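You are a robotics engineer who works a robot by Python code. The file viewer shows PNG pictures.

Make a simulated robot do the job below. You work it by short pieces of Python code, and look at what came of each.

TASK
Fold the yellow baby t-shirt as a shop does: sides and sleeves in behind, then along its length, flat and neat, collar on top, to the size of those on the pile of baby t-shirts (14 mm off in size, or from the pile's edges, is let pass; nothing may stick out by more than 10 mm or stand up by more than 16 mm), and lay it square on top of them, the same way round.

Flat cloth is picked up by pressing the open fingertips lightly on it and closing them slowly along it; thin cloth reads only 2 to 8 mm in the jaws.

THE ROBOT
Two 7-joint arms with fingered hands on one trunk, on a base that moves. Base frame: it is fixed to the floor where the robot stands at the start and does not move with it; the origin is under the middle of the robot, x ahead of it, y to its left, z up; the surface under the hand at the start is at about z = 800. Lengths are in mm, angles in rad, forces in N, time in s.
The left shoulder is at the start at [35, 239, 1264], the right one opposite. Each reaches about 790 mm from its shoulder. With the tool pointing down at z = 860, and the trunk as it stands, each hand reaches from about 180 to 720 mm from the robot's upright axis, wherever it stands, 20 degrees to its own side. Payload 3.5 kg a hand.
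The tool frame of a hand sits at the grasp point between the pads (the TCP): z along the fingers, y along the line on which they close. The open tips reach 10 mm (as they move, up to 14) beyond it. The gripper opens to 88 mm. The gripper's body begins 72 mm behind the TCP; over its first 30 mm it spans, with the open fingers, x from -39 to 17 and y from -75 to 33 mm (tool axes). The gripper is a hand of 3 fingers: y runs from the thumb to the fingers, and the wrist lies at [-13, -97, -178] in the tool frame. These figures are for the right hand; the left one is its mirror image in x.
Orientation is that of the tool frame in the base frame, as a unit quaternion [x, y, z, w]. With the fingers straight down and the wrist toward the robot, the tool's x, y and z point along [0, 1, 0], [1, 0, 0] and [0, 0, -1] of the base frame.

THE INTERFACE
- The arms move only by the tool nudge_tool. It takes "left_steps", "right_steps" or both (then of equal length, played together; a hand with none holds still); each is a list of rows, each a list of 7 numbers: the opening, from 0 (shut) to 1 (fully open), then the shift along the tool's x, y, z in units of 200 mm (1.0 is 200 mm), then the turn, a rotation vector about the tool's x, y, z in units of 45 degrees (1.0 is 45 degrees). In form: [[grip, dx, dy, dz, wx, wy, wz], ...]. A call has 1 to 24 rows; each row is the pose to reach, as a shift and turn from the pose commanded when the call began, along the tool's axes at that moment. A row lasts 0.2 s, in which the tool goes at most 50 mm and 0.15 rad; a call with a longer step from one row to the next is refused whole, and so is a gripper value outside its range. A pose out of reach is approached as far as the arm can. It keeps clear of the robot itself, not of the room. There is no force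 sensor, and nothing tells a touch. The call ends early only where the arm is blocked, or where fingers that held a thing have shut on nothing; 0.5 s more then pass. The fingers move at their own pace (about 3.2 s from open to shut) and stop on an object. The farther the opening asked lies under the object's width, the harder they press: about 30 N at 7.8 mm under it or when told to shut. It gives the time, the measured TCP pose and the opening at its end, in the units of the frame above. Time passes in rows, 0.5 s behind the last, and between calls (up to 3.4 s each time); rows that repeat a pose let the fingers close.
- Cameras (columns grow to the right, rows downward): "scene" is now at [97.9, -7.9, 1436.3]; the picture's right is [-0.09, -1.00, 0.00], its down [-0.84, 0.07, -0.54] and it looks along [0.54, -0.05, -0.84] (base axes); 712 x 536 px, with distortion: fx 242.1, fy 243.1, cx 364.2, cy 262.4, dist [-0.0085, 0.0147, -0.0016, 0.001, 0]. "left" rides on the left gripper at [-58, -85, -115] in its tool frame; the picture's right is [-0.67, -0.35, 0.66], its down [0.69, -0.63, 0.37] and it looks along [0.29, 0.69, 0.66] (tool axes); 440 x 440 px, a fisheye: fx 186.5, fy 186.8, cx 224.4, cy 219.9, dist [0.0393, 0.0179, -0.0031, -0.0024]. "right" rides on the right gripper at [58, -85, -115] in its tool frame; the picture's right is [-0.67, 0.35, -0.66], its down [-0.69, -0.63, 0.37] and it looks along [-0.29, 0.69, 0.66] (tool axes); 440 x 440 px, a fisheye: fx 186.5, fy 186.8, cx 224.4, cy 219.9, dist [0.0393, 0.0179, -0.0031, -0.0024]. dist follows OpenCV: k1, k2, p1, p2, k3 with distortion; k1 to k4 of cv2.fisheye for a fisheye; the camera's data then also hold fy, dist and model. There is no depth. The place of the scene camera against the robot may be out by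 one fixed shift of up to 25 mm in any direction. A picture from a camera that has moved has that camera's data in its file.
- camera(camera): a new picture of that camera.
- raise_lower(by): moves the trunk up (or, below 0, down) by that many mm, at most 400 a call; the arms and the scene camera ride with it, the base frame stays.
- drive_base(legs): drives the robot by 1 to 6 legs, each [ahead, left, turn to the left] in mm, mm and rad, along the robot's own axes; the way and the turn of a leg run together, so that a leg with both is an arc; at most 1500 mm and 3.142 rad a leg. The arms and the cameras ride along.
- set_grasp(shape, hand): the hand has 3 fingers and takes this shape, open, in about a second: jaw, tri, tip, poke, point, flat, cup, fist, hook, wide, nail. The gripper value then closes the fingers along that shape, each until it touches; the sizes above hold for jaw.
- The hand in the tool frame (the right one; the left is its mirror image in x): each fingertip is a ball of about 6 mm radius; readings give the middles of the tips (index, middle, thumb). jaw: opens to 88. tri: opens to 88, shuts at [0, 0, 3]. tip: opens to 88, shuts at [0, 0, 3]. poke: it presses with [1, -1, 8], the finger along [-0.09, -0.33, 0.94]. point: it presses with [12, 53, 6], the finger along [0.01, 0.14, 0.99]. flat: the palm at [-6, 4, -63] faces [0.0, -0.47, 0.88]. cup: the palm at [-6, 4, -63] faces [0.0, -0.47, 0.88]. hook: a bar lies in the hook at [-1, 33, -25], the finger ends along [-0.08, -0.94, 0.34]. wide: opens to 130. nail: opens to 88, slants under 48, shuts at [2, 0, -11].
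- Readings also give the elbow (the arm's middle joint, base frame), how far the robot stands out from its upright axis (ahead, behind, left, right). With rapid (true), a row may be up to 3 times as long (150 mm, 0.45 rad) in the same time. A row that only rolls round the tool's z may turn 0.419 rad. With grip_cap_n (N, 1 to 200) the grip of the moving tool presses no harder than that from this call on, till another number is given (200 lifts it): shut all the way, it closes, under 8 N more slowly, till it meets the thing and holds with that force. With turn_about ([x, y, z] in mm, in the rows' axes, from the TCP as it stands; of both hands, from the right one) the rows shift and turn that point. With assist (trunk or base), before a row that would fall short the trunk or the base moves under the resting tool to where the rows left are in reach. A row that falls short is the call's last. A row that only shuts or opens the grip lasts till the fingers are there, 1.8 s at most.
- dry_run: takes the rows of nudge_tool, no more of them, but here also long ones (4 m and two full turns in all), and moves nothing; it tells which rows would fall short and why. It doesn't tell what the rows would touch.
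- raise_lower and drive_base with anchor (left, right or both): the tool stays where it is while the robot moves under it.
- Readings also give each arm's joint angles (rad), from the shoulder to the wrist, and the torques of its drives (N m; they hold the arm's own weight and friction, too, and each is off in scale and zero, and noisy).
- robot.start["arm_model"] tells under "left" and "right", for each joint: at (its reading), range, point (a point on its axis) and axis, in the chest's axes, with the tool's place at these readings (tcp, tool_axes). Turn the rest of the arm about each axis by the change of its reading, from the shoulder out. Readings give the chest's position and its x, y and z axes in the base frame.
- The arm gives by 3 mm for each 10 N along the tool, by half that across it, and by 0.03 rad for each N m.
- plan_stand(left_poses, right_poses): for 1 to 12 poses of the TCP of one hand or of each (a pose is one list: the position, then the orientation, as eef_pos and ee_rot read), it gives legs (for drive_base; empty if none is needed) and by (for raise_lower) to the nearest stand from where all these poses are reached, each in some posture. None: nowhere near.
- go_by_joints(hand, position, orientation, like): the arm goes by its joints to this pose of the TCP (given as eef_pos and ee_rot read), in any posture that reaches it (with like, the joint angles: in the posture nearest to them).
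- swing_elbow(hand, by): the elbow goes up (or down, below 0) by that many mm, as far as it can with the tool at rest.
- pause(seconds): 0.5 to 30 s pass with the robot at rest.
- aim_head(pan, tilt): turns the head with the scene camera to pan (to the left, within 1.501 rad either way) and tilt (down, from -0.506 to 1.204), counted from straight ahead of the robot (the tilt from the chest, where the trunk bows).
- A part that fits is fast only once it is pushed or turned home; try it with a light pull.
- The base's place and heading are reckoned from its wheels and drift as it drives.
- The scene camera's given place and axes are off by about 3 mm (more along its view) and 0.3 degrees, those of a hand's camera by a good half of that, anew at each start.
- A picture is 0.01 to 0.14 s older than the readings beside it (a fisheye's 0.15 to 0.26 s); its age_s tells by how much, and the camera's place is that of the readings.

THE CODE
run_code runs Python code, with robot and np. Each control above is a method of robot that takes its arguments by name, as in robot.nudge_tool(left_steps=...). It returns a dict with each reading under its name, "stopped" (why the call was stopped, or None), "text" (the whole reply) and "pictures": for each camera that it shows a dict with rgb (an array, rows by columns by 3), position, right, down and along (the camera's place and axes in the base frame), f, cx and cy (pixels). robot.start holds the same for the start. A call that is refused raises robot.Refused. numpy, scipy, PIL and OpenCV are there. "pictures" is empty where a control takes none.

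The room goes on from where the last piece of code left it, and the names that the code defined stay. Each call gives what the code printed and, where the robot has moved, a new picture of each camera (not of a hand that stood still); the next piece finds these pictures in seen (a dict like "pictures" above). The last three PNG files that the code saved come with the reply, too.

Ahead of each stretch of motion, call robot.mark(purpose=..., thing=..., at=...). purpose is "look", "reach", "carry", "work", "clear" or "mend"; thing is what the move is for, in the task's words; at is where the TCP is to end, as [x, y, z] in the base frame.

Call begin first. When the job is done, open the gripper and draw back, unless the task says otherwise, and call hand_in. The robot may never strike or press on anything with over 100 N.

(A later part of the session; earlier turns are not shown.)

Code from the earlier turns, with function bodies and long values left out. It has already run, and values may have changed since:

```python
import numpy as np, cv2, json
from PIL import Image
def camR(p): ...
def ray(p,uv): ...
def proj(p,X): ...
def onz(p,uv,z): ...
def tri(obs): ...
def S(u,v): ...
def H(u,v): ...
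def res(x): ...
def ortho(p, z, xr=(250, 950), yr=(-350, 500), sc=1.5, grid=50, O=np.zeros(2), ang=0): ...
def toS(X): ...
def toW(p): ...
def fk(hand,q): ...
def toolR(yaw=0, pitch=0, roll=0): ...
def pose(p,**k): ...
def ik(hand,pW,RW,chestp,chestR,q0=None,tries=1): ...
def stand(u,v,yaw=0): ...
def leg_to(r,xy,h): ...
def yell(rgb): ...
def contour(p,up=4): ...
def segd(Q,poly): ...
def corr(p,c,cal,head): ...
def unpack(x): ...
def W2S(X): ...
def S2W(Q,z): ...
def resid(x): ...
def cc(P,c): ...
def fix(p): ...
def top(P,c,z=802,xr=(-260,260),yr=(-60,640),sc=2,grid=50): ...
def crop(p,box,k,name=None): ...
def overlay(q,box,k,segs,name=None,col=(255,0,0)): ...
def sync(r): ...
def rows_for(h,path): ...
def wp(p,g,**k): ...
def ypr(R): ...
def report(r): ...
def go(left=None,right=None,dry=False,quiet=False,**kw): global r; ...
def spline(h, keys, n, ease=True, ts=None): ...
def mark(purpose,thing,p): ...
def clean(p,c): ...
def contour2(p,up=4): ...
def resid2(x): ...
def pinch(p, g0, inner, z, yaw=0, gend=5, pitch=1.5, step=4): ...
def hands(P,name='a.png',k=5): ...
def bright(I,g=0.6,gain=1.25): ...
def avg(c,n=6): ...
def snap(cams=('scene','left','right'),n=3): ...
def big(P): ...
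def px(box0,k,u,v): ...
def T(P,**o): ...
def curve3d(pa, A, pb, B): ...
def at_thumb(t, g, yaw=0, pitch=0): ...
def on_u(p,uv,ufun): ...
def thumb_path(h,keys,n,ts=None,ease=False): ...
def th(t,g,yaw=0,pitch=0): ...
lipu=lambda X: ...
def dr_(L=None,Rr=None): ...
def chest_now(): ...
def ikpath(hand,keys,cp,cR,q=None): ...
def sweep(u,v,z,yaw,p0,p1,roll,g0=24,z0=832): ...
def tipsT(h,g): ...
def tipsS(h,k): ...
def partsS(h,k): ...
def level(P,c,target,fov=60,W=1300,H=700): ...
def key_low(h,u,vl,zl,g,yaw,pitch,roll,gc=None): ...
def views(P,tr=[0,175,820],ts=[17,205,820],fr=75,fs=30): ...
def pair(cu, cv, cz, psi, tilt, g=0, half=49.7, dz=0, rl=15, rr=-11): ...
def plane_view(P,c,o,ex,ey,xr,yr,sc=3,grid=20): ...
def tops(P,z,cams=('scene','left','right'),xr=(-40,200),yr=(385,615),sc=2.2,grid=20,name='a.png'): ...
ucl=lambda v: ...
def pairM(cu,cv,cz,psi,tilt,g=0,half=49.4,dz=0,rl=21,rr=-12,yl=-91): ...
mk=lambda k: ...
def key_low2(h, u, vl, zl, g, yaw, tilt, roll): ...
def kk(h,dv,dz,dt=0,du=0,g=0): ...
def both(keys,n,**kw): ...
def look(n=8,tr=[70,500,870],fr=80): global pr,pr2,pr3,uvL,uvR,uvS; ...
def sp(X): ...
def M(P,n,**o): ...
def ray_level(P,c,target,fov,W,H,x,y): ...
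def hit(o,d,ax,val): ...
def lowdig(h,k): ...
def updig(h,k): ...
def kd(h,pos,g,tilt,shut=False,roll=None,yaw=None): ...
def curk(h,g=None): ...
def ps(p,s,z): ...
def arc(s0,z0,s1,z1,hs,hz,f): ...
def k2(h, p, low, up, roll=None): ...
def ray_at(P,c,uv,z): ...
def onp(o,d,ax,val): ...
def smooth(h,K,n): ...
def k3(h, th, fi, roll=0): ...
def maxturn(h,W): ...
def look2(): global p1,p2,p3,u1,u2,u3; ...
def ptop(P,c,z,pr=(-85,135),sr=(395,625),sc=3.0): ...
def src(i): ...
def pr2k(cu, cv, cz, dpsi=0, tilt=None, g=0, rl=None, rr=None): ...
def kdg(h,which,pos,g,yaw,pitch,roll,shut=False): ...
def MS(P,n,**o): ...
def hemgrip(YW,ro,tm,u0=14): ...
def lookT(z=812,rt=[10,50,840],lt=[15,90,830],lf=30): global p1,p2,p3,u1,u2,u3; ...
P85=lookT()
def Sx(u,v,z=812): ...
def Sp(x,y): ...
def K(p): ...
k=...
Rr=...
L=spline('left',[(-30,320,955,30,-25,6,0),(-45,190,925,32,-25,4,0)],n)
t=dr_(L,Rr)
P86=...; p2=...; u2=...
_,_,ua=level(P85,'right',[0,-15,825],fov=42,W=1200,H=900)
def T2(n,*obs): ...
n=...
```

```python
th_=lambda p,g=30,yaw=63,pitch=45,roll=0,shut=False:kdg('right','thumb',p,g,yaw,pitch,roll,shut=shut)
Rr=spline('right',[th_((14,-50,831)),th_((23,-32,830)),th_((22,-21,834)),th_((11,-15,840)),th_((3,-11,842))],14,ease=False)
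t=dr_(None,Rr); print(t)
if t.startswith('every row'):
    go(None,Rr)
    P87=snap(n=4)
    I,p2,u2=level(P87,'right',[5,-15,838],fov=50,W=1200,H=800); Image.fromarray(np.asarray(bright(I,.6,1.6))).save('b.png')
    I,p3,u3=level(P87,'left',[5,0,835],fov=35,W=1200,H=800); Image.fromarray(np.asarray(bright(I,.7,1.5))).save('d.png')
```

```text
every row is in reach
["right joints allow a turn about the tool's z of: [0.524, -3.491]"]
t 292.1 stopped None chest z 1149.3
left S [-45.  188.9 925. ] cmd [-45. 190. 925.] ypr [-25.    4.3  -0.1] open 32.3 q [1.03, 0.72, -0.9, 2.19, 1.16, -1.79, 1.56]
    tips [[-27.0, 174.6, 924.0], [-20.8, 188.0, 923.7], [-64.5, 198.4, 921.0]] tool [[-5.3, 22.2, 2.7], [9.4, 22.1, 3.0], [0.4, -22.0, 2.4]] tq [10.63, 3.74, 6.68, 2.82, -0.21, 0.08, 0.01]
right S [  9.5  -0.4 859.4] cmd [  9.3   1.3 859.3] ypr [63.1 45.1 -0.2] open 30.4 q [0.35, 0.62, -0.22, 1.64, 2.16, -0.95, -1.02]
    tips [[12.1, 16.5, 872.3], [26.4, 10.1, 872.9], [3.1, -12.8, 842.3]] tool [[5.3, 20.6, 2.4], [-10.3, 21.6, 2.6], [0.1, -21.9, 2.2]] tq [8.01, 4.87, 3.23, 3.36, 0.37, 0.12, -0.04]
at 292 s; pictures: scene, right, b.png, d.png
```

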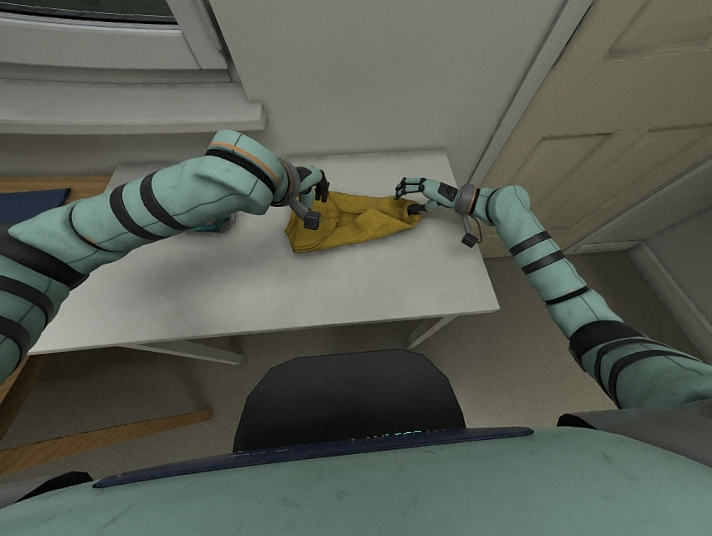

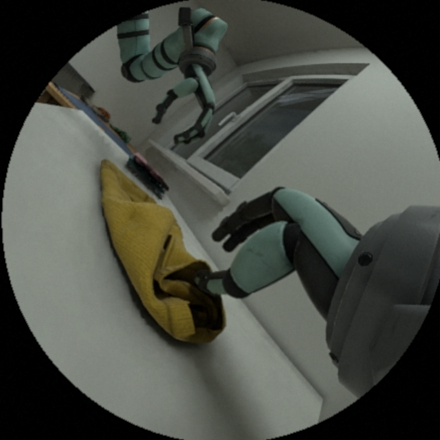

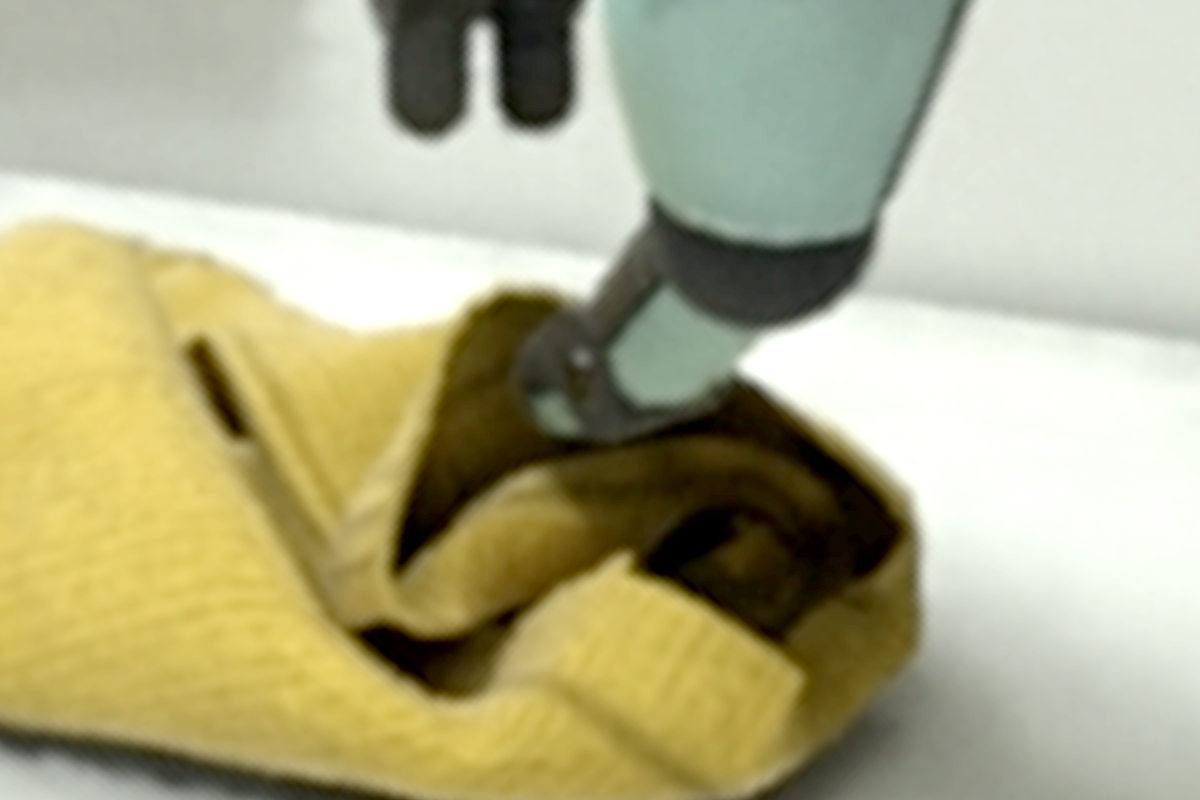

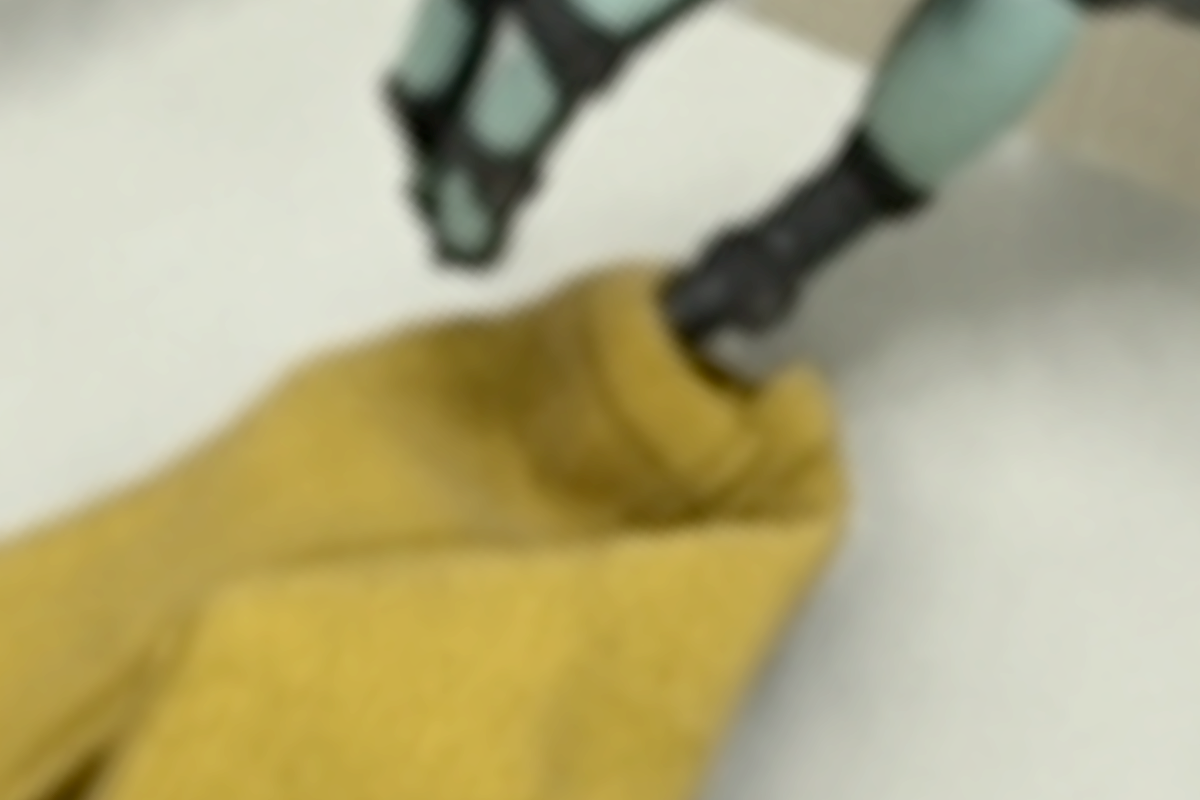

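```python
Rr=[th_((-2,-9,841),27),th_((-6,-7,840),22),th_((-9,-6,839),17),th_((-9,-6,839),12)]+[th_((-9,-6,839),5,shut=True)]*4
Rr=[mk(k) for k in Rr]
go(None,Rr,grip_cap_n=12)
P88=snap(n=3)
I,p2,u2=level(P88,'right',[-5,-10,838],fov=50,W=1200,H=800); Image.fromarray(np.asarray(bright(I,.6,1.6))).save('b.png')
I,p3,u3=level(P88,'left',[5,0,835],fov=35,W=1200,H=800); Image.fromarray(np.asarray(bright(I,.7,1.5))).save('d.png')
```

```text
["right joints allow a turn about the tool's z of: [0.524, -3.491]"]
t 294.2 stopped None chest z 1149.3
left S [-44.9 188.7 925. ] cmd [-45. 190. 925.] ypr [-25.    4.3  -0.1] open 32.3 q [1.03, 0.72, -0.9, 2.19, 1.16, -1.79, 1.56]
    tips [[-26.9, 174.5, 924.0], [-20.8, 187.9, 923.7], [-64.5, 198.3, 921.0]] tool [[-5.3, 22.2, 2.7], [9.4, 22.1, 3.0], [0.4, -22.0, 2.4]] tq [10.35, 3.79, 6.8, 2.94, -0.2, 0.09, -0.02]
right S [ -6.5  -3.3 847.4] cmd [ -6.8  -1.6 847.5] ypr [63.1 45.2 -0.1] open 0.0 q [0.3, 0.61, -0.21, 1.66, 2.17, -0.96, -1.05]
    tips [[-9.6, 4.1, 846.6], [4.0, -3.7, 846.6], [-6.7, -3.5, 840.5]] tool [[6.1, 3.1, 4.3], [-9.5, 2.5, 3.7], [0.1, -5.1, 4.7]] tq [7.89, 5.47, 3.08, 3.55, 0.37, 0.2, 0.03]
at 294 s; pictures: scene, right, b.png, d.png
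```

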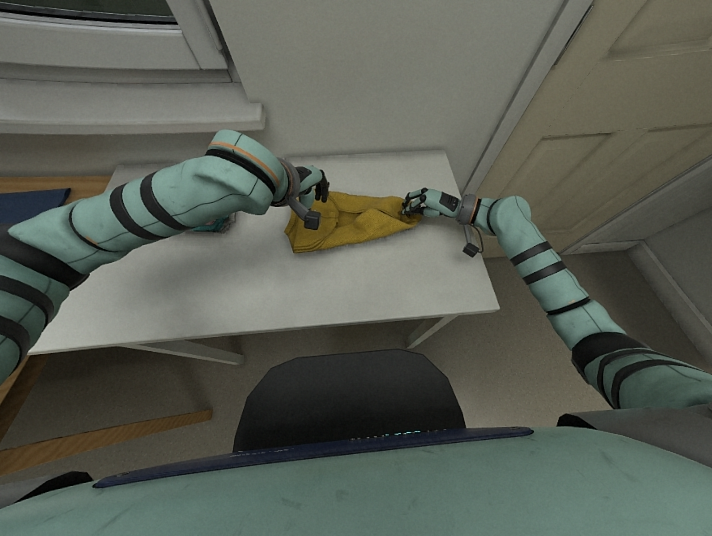

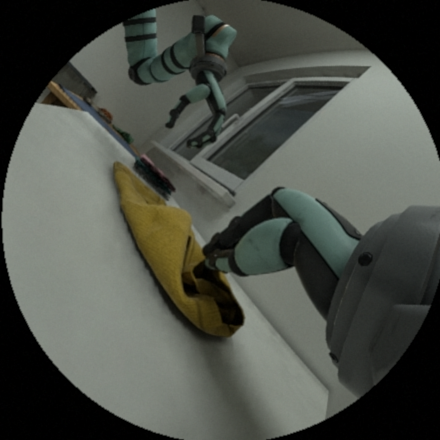

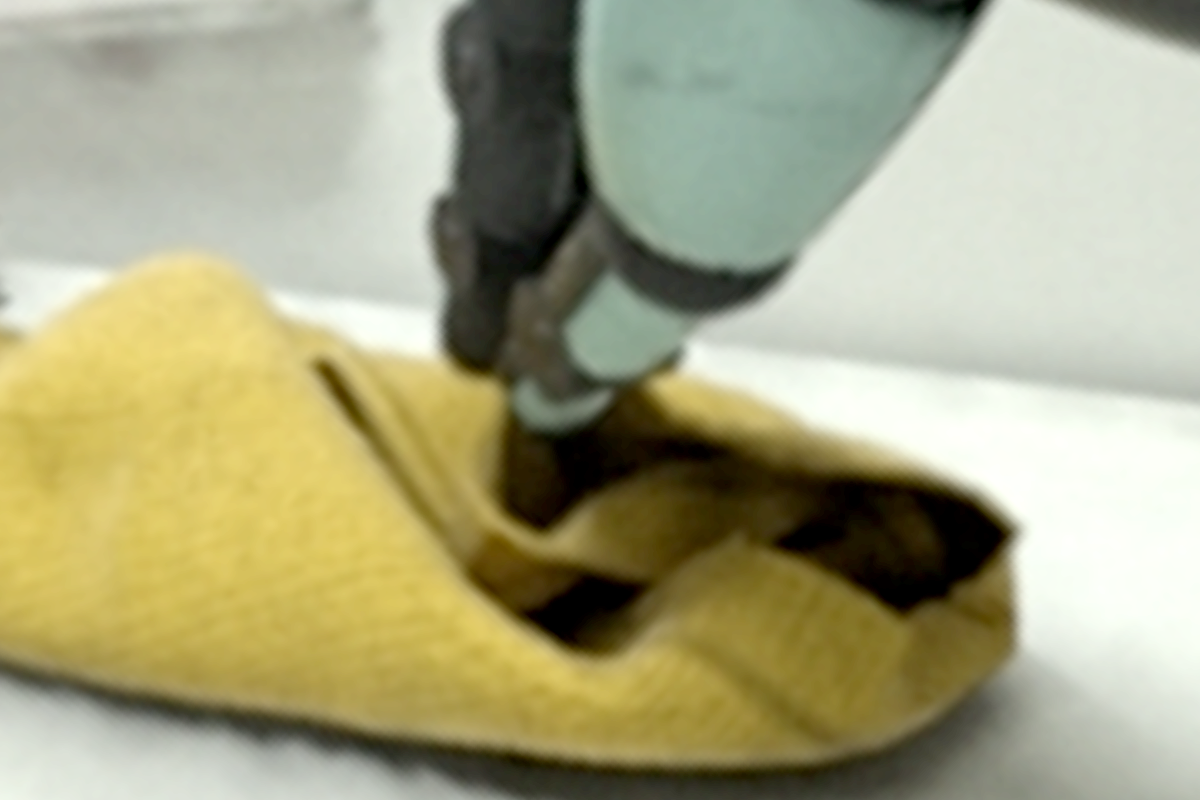

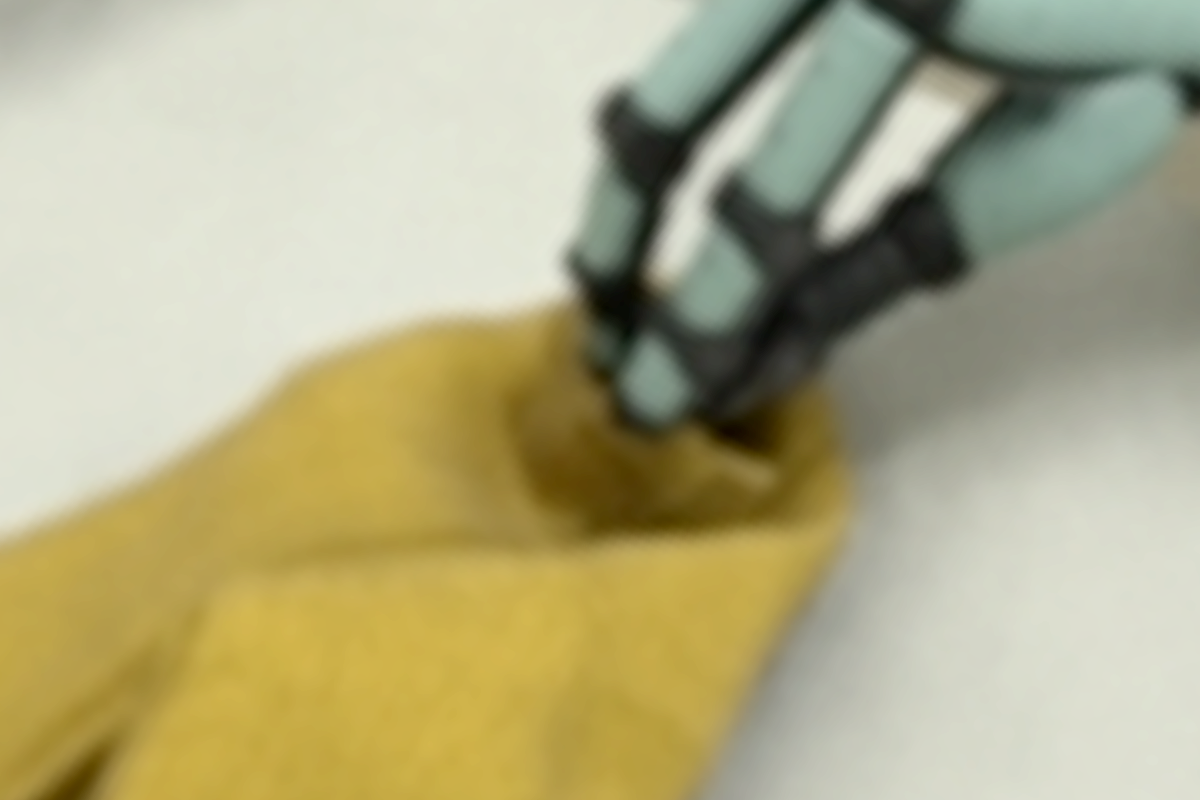

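```python
Rr=spline('right',[(10,-8,864,0,66,42,4),(40,-18,872,0,72,36,12),(72,-24,866,0,78,32,20)],12)
t=dr_(None,Rr); print(t)
if t.startswith('every row'):
    go(None,Rr)
    P89=lookT(rt=[15,20,830],lt=[5,40,828],lf=55)
```

```text
every row is in reach
["right joints allow a turn about the tool's z of: [3.491, 0.0]"]
t 298.1 stopped None chest z 1149.0
left S [-45.  189.1 924.9] cmd [-45. 190. 925.] ypr [-25.    4.3  -0.1] open 32.3 q [1.03, 0.72, -0.9, 2.19, 1.16, -1.8, 1.56]
    tips [[-27.0, 174.9, 923.9], [-20.9, 188.2, 923.6], [-64.6, 198.6, 920.9]] tool [[-5.3, 22.2, 2.7], [9.4, 22.1, 3.0], [0.4, -22.0, 2.4]] tq [10.48, 4.16, 6.71, 3.04, -0.21, 0.1, -0.04]
right S [ 72.6 -25.6 866. ] cmd [ 72. -24. 866.] ypr [78.1 32.2 20.1] open 0.0 q [1.07, 0.52, -0.37, 0.53, 2.63, -1.99, -0.78]
    tips [[66.4, -24.9, 865.3], [82.3, -23.6, 859.5], [73.9, -25.9, 862.1]] tool [[5.7, -0.9, 2.3], [-11.2, -0.1, 4.0], [-2.4, -2.1, 2.6]] tq [16.36, 5.62, 1.38, 2.79, 0.33, 0.26, 0.02]
at 299 s; pictures: scene, right, a.png, b.png, d.png
```

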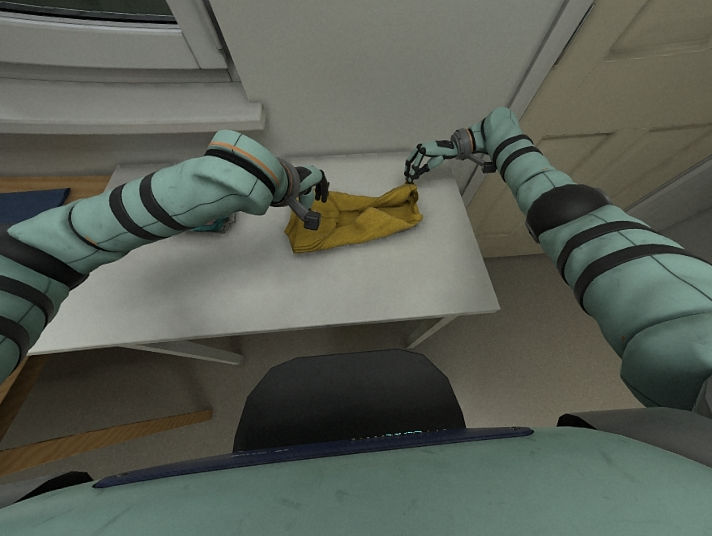

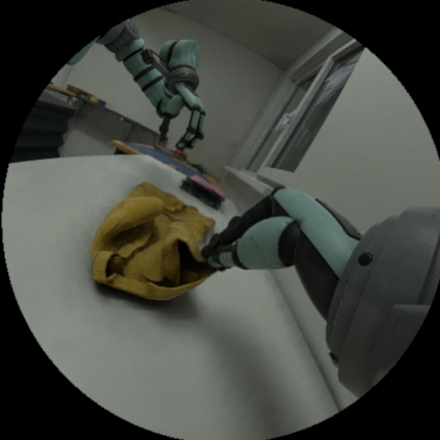

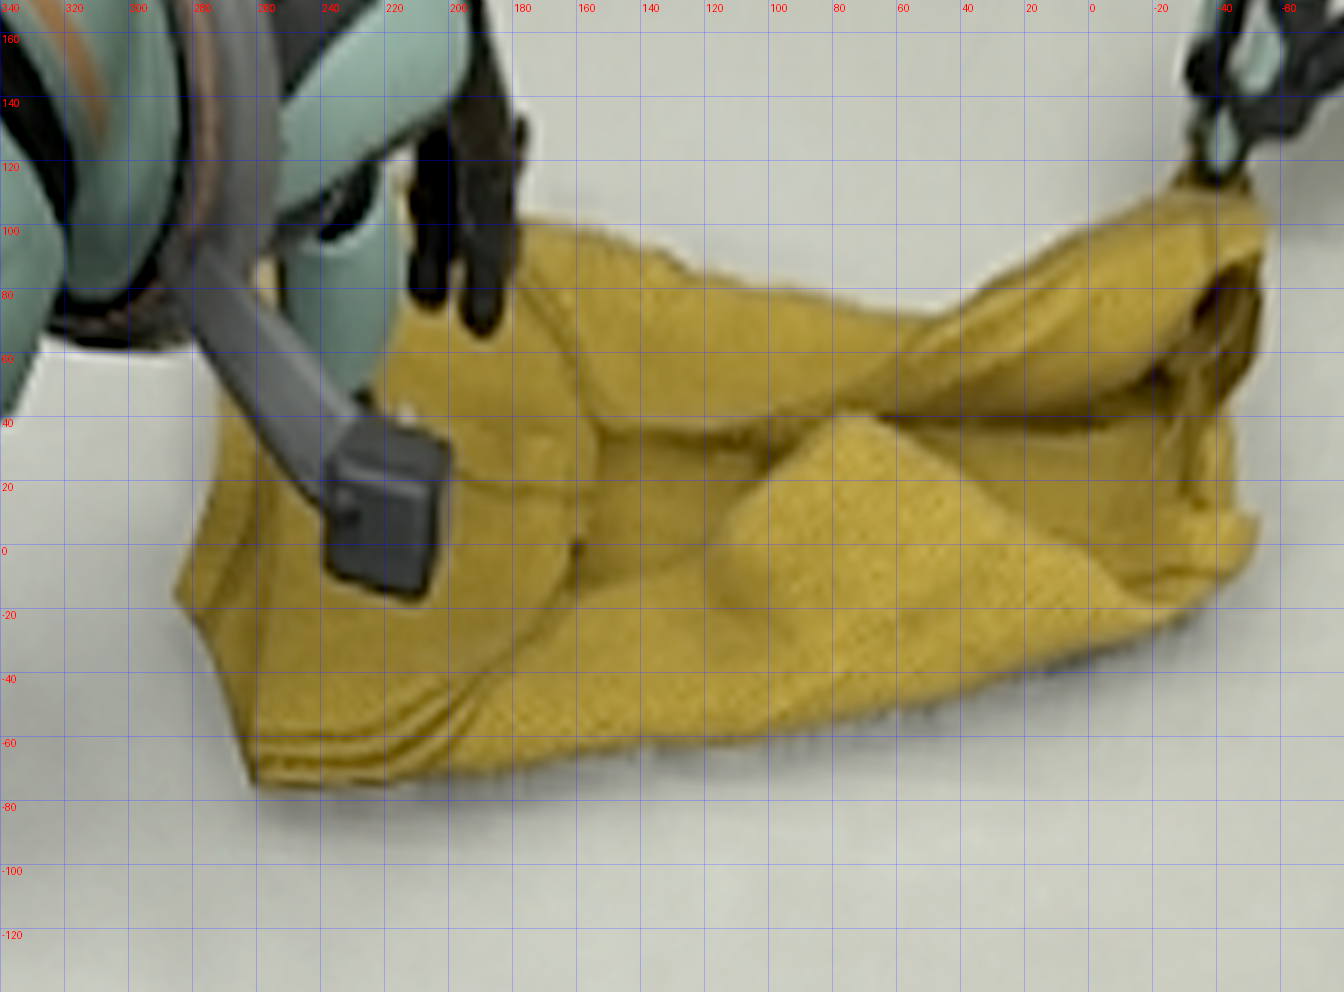

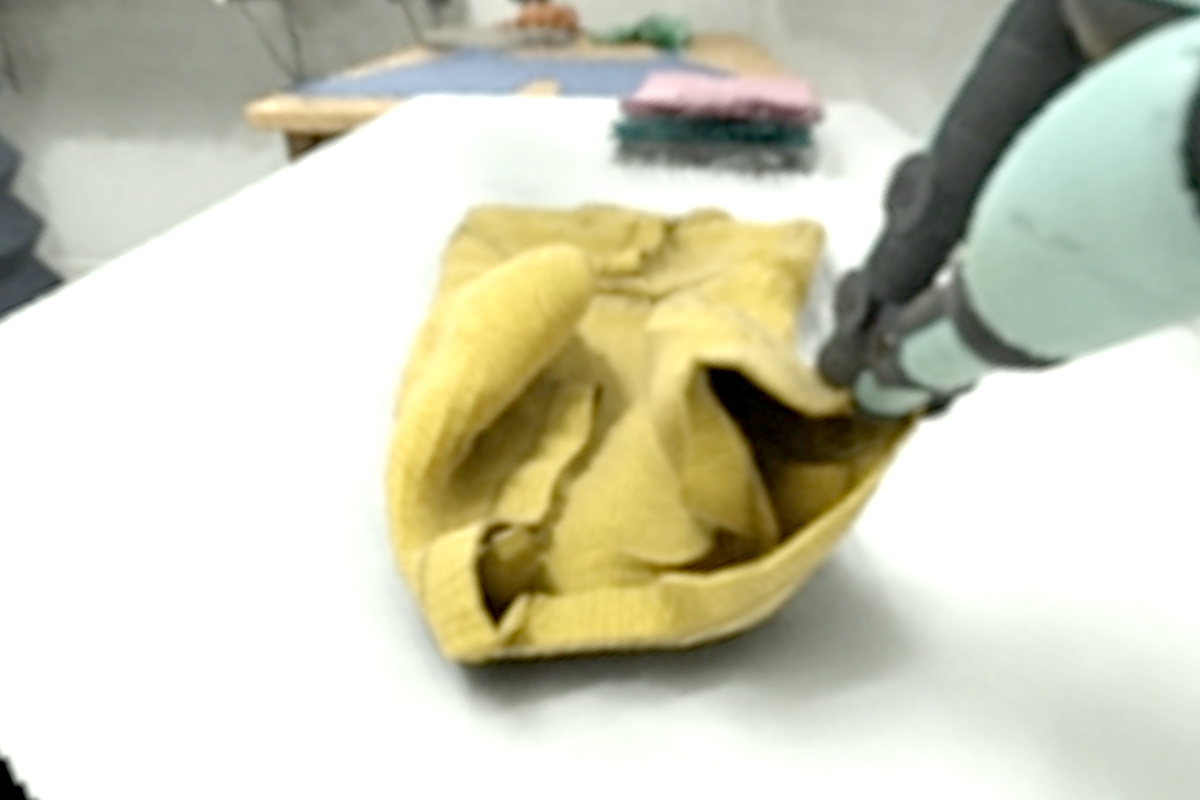

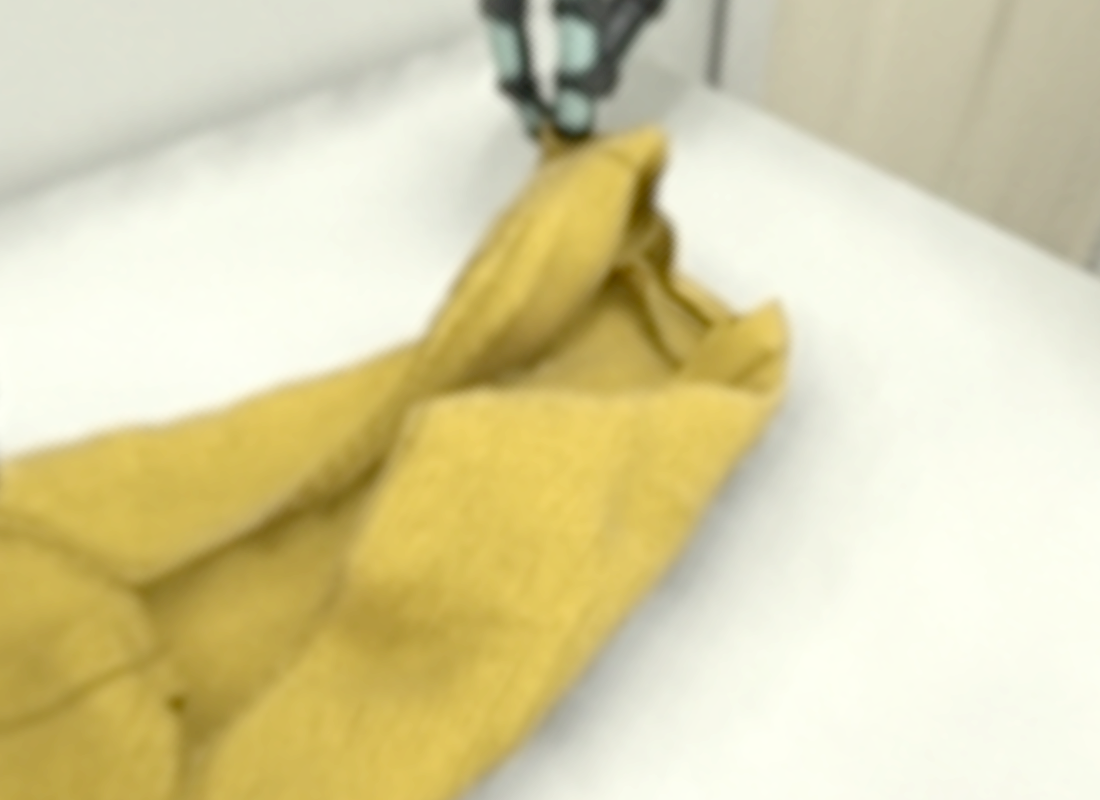

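```python
P89=snap(n=6)
I,p2,u2=level(P89,'right',[10,0,828],fov=42,W=1300,H=1000); Image.fromarray(np.asarray(bright(I,.9,1.5))).save('b.png')
print(toS(cc(P89,'right')['position']))
for X in [(5,79,851),(-17,111,836),(-14,160,811),(38,153,811),(5,60,815),(0,0,815),(-5,-47,820)]: print(X,np.round(p2(X)))
```

```text
[  27.9 -161.8  931. ]
(5, 79, 851) [675.  77.]
(-17, 111, 836) [563.  98.]
(-14, 160, 811) [618. 139.]
(38, 153, 811) [881. 162.]
(5, 60, 815) [661. 357.]
(0, 0, 815) [566. 588.]
(-5, -47, 820) [436. 829.]
at 303 s; pictures: b.png
```

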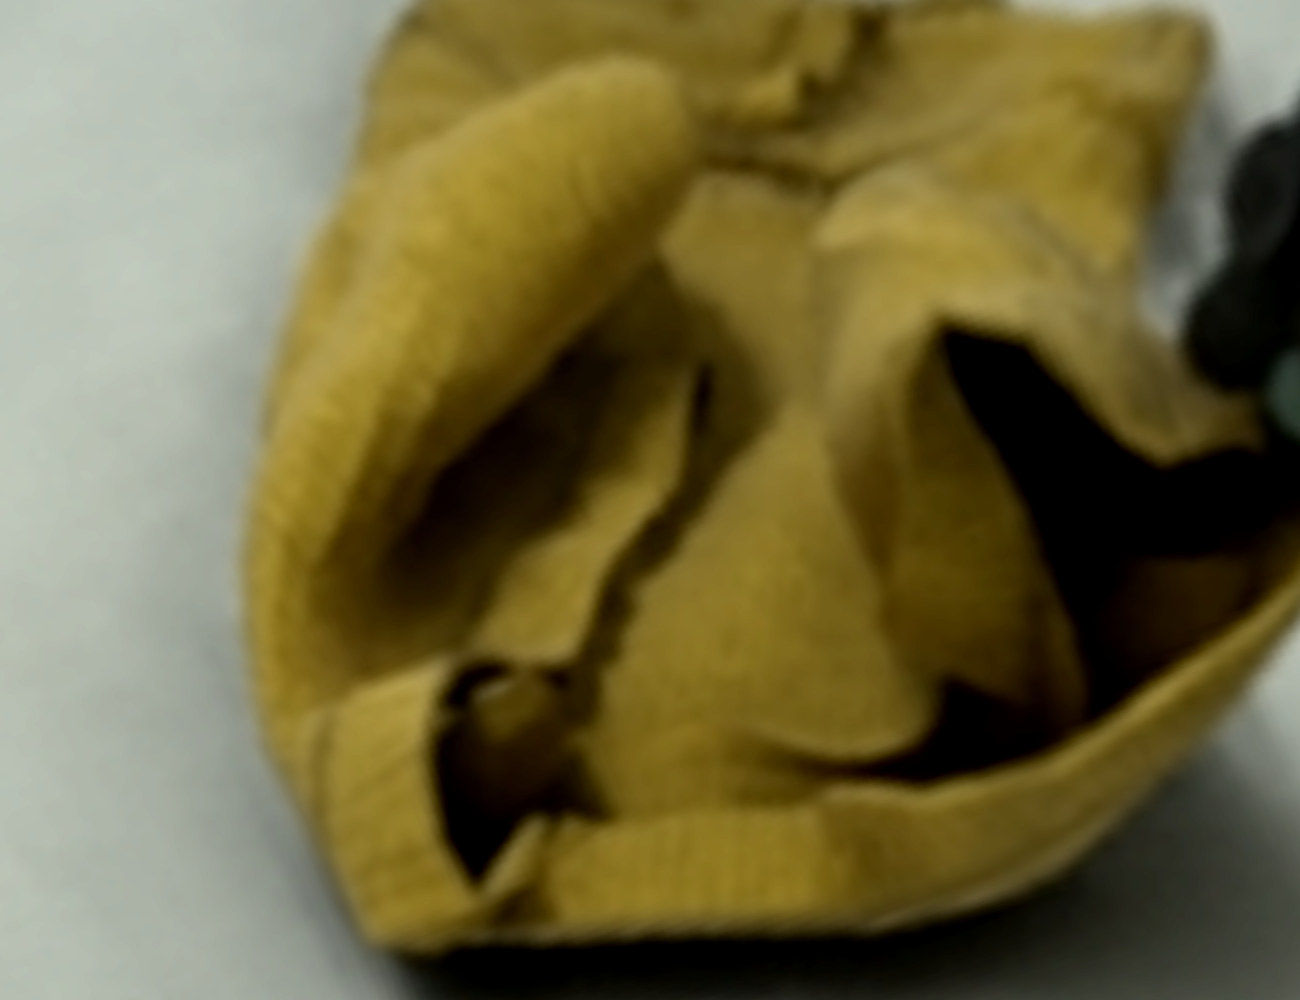

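```python
P89=snap(n=10)
I,p2,u2=level(P89,'right',[30,190,815],fov=20,W=1200,H=600); Image.fromarray(np.asarray(bright(I,.9,1.6))).save('b.png')
I,p3,u3=level(P89,'left',[25,195,815],fov=40,W=1200,H=800); Image.fromarray(np.asarray(bright(I,.9,1.7))).save('d.png')
I=bright(top(P85,'scene',z=815,xr=(-90,130),yr=(130,300),sc=6,grid=20),.9,1.6); Image.fromarray(np.asarray(I)).save('a.png')
for X in [(28,158,815),(48,243,815),(38,200,815),(38,200,825),(38,153,811)]: print(X,np.round(p2(X)),np.round(p3(X)))
```

```text
(28, 158, 815) [582. 400.] [817. 401.]
(48, 243, 815) [743. 165.] [349. 286.]
(38, 200, 815) [671. 272.] [578. 342.]
(38, 200, 825) [672. 186.] [578. 303.]
(38, 153, 811) [683. 455.] [843. 374.]
at 303 s; pictures: b.png, d.png, a.png
```

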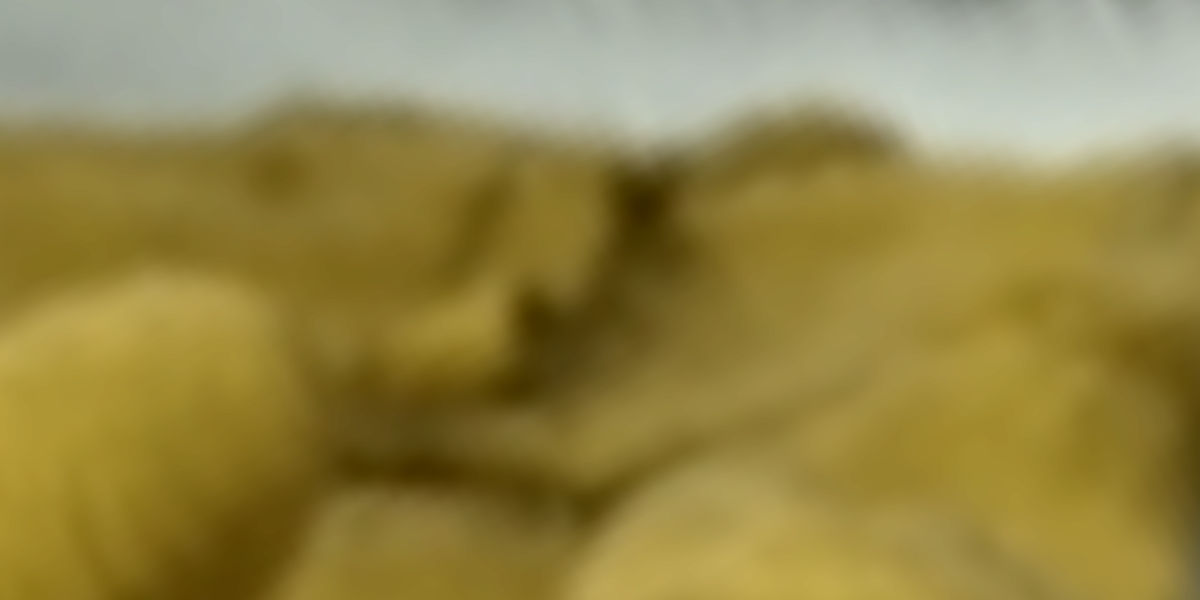

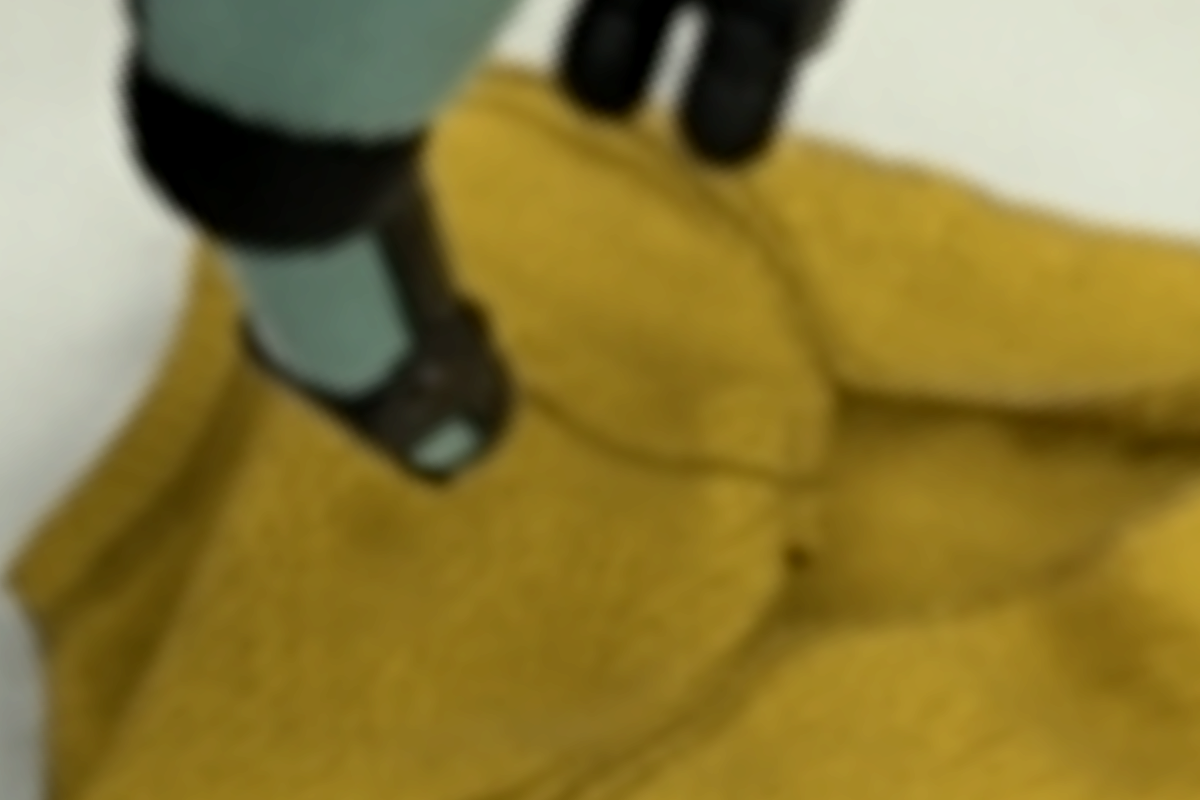

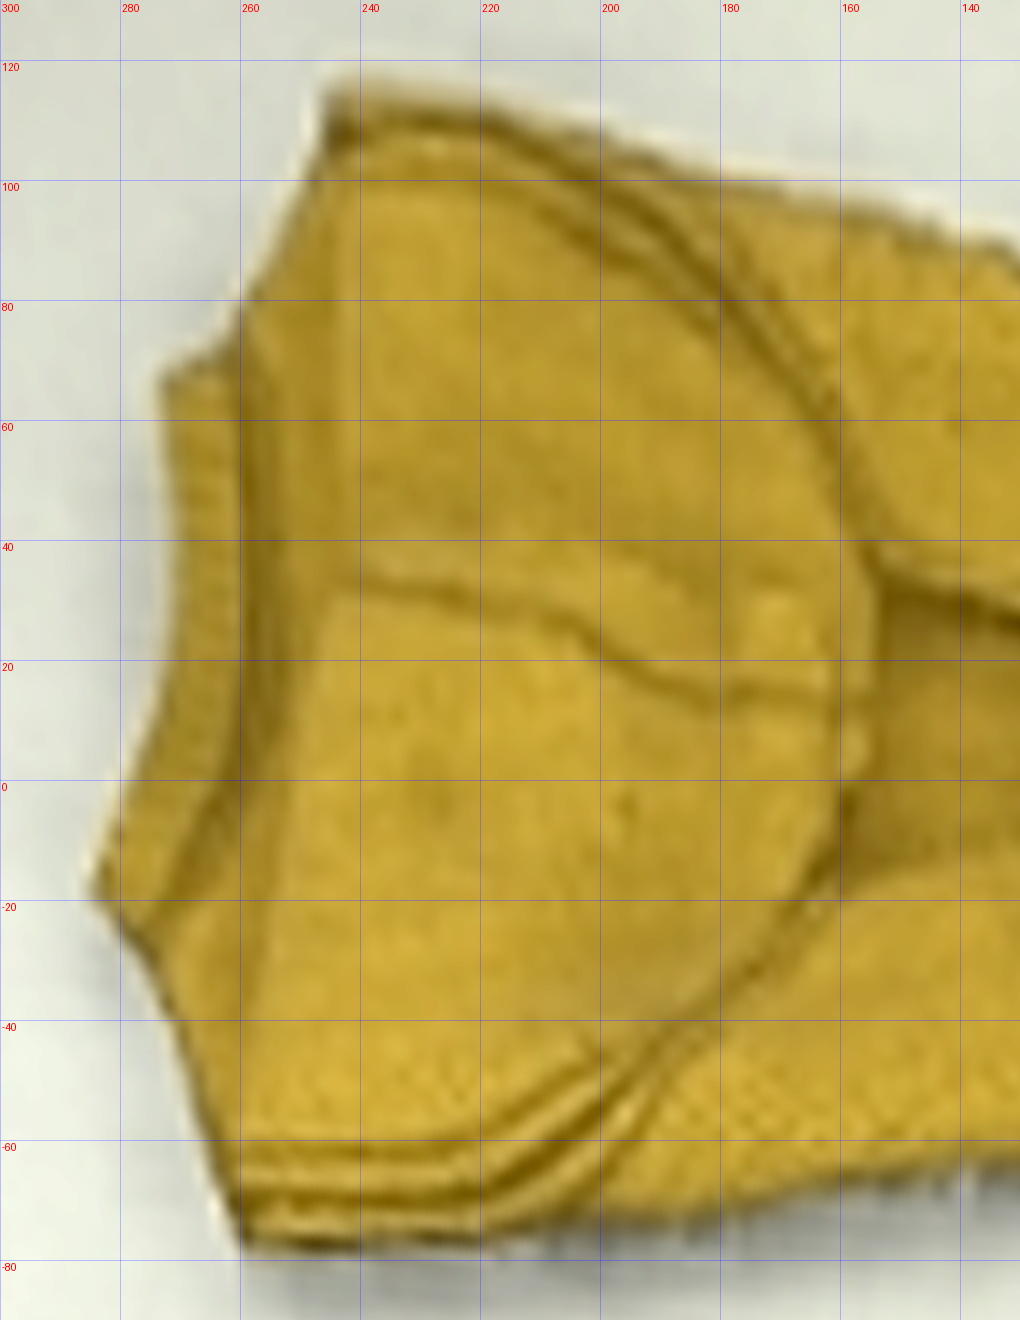

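```python
s85=cc(P85,'scene')
def S85(u,v,z): return proj(s85,[toW([u,v,z])])[0]
T2('cuff low corner top',(P85,'scene',S85(31,172,815)),(P89,'right',u2[292,508]))
T2('cuff mid top',(P85,'scene',S85(38,200,815)),(P89,'right',u2[215,608]))
T2('far armpit',(P85,'scene',S85(34,153,815)),(P89,'right',u2[492,600]))
fg=lambda p,g=26,yaw=-10,pitch=-38,roll=0,shut=False:kdg('left','fing',p,g,yaw,pitch,roll,shut=shut)
L=spline('left',[fg((35,203,885),28,-16,-18),fg((56,204,845),26,-11,-34),fg((54,205,824))],12,ts=[0,.45,.8,1])
print(maxturn('left',L),dr_(L,None)); print(partsS('left',fg((54,205,824))))
```

```text
cuff low corner top [ 21.8 170.8 823.5] err 1.0
cuff mid top [ 31.3 198.8 822.3] err 0.2
far armpit [ 32.8 152.1 810.3] err 2.2
0.10503846929361463 every row is in reach
{'cam': array([ 35., 147., 981.]), 'c1': array([ 24., 191., 941.]), 'c2': array([ 34., 246., 941.]), 'c3': array([108., 176., 875.]), 'wrist': array([  76.,  212., 1038.])}
at 303 s; pictures: scene
```

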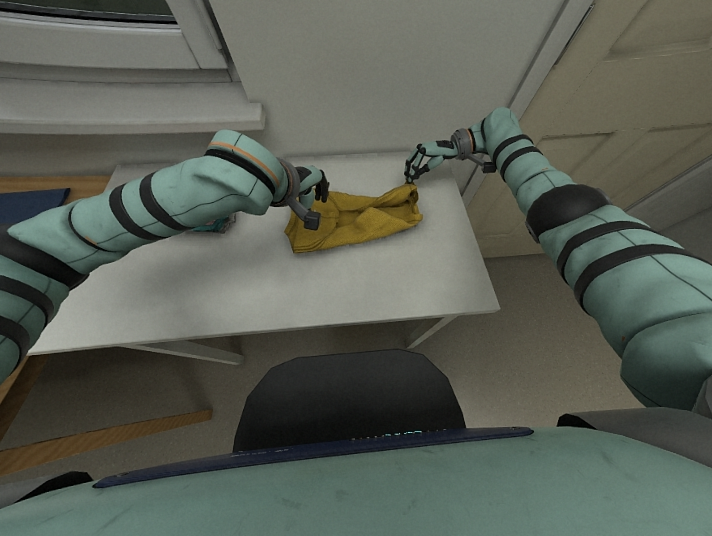

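```python
mark("mend","near sleeve of the yellow baby t-shirt",list(fg((54,205,824))[:3]))
go(L,None)
P90=snap(n=6)
I,p2,u2=level(P90,'right',[35,200,820],fov=20,W=1200,H=700); Image.fromarray(np.asarray(bright(I,.9,1.6))).save('b.png')
I,p3,u3=level(P90,'left',[35,200,818],fov=50,W=1200,H=900); Image.fromarray(np.asarray(bright(I,.9,1.7))).save('d.png')
for X in [(31,199,822),(22,171,823),(54,205,824),(54,205,812)]: print(X,np.round(p2(X)),np.round(p3(X)))
```

```text
["left joints allow a turn about the tool's z of: [1.047, -0.873]"]
t 305.9 stopped None chest z 1149.0
left S [ 42.5 203.5 838.4] cmd [ 41.4 205.2 838.5] ypr [ -9.8 -37.9   0.4] open 27.4 q [1.3, 0.38, -0.97, 1.04, 1.76, -1.94, 1.28]
    tips [[54.1, 196.3, 824.9], [58.3, 209.9, 823.6], [25.0, 205.4, 849.0]] tool [[-5.2, 18.3, 2.8], [9.0, 20.5, 2.9], [-1.2, -20.4, 2.4]] tq [14.57, 4.49, 5.89, 3.35, 0.1, 0.1, -0.04]
right S [ 73.6 -26.4 865.4] cmd [ 72. -24. 866.] ypr [78.1 32.  19.9] open 0.0 q [1.07, 0.52, -0.37, 0.52, 2.63, -1.99, -0.78]
    tips [[67.5, -25.8, 864.7], [83.4, -24.4, 858.9], [75.0, -26.7, 861.5]] tool [[5.7, -0.9, 2.3], [-11.2, -0.1, 4.0], [-2.4, -2.1, 2.6]] tq [15.78, 5.66, 1.67, 2.7, 0.42, 0.18, 0.01]
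(31, 199, 822) [564. 336.] [570. 450.]
(22, 171, 823) [479. 405.] [507. 667.]
(54, 205, 824) [768. 302.] [743. 392.]
(54, 205, 812) [766. 404.] [734. 422.]
at 306 s; pictures: scene, left, b.png, d.png
```

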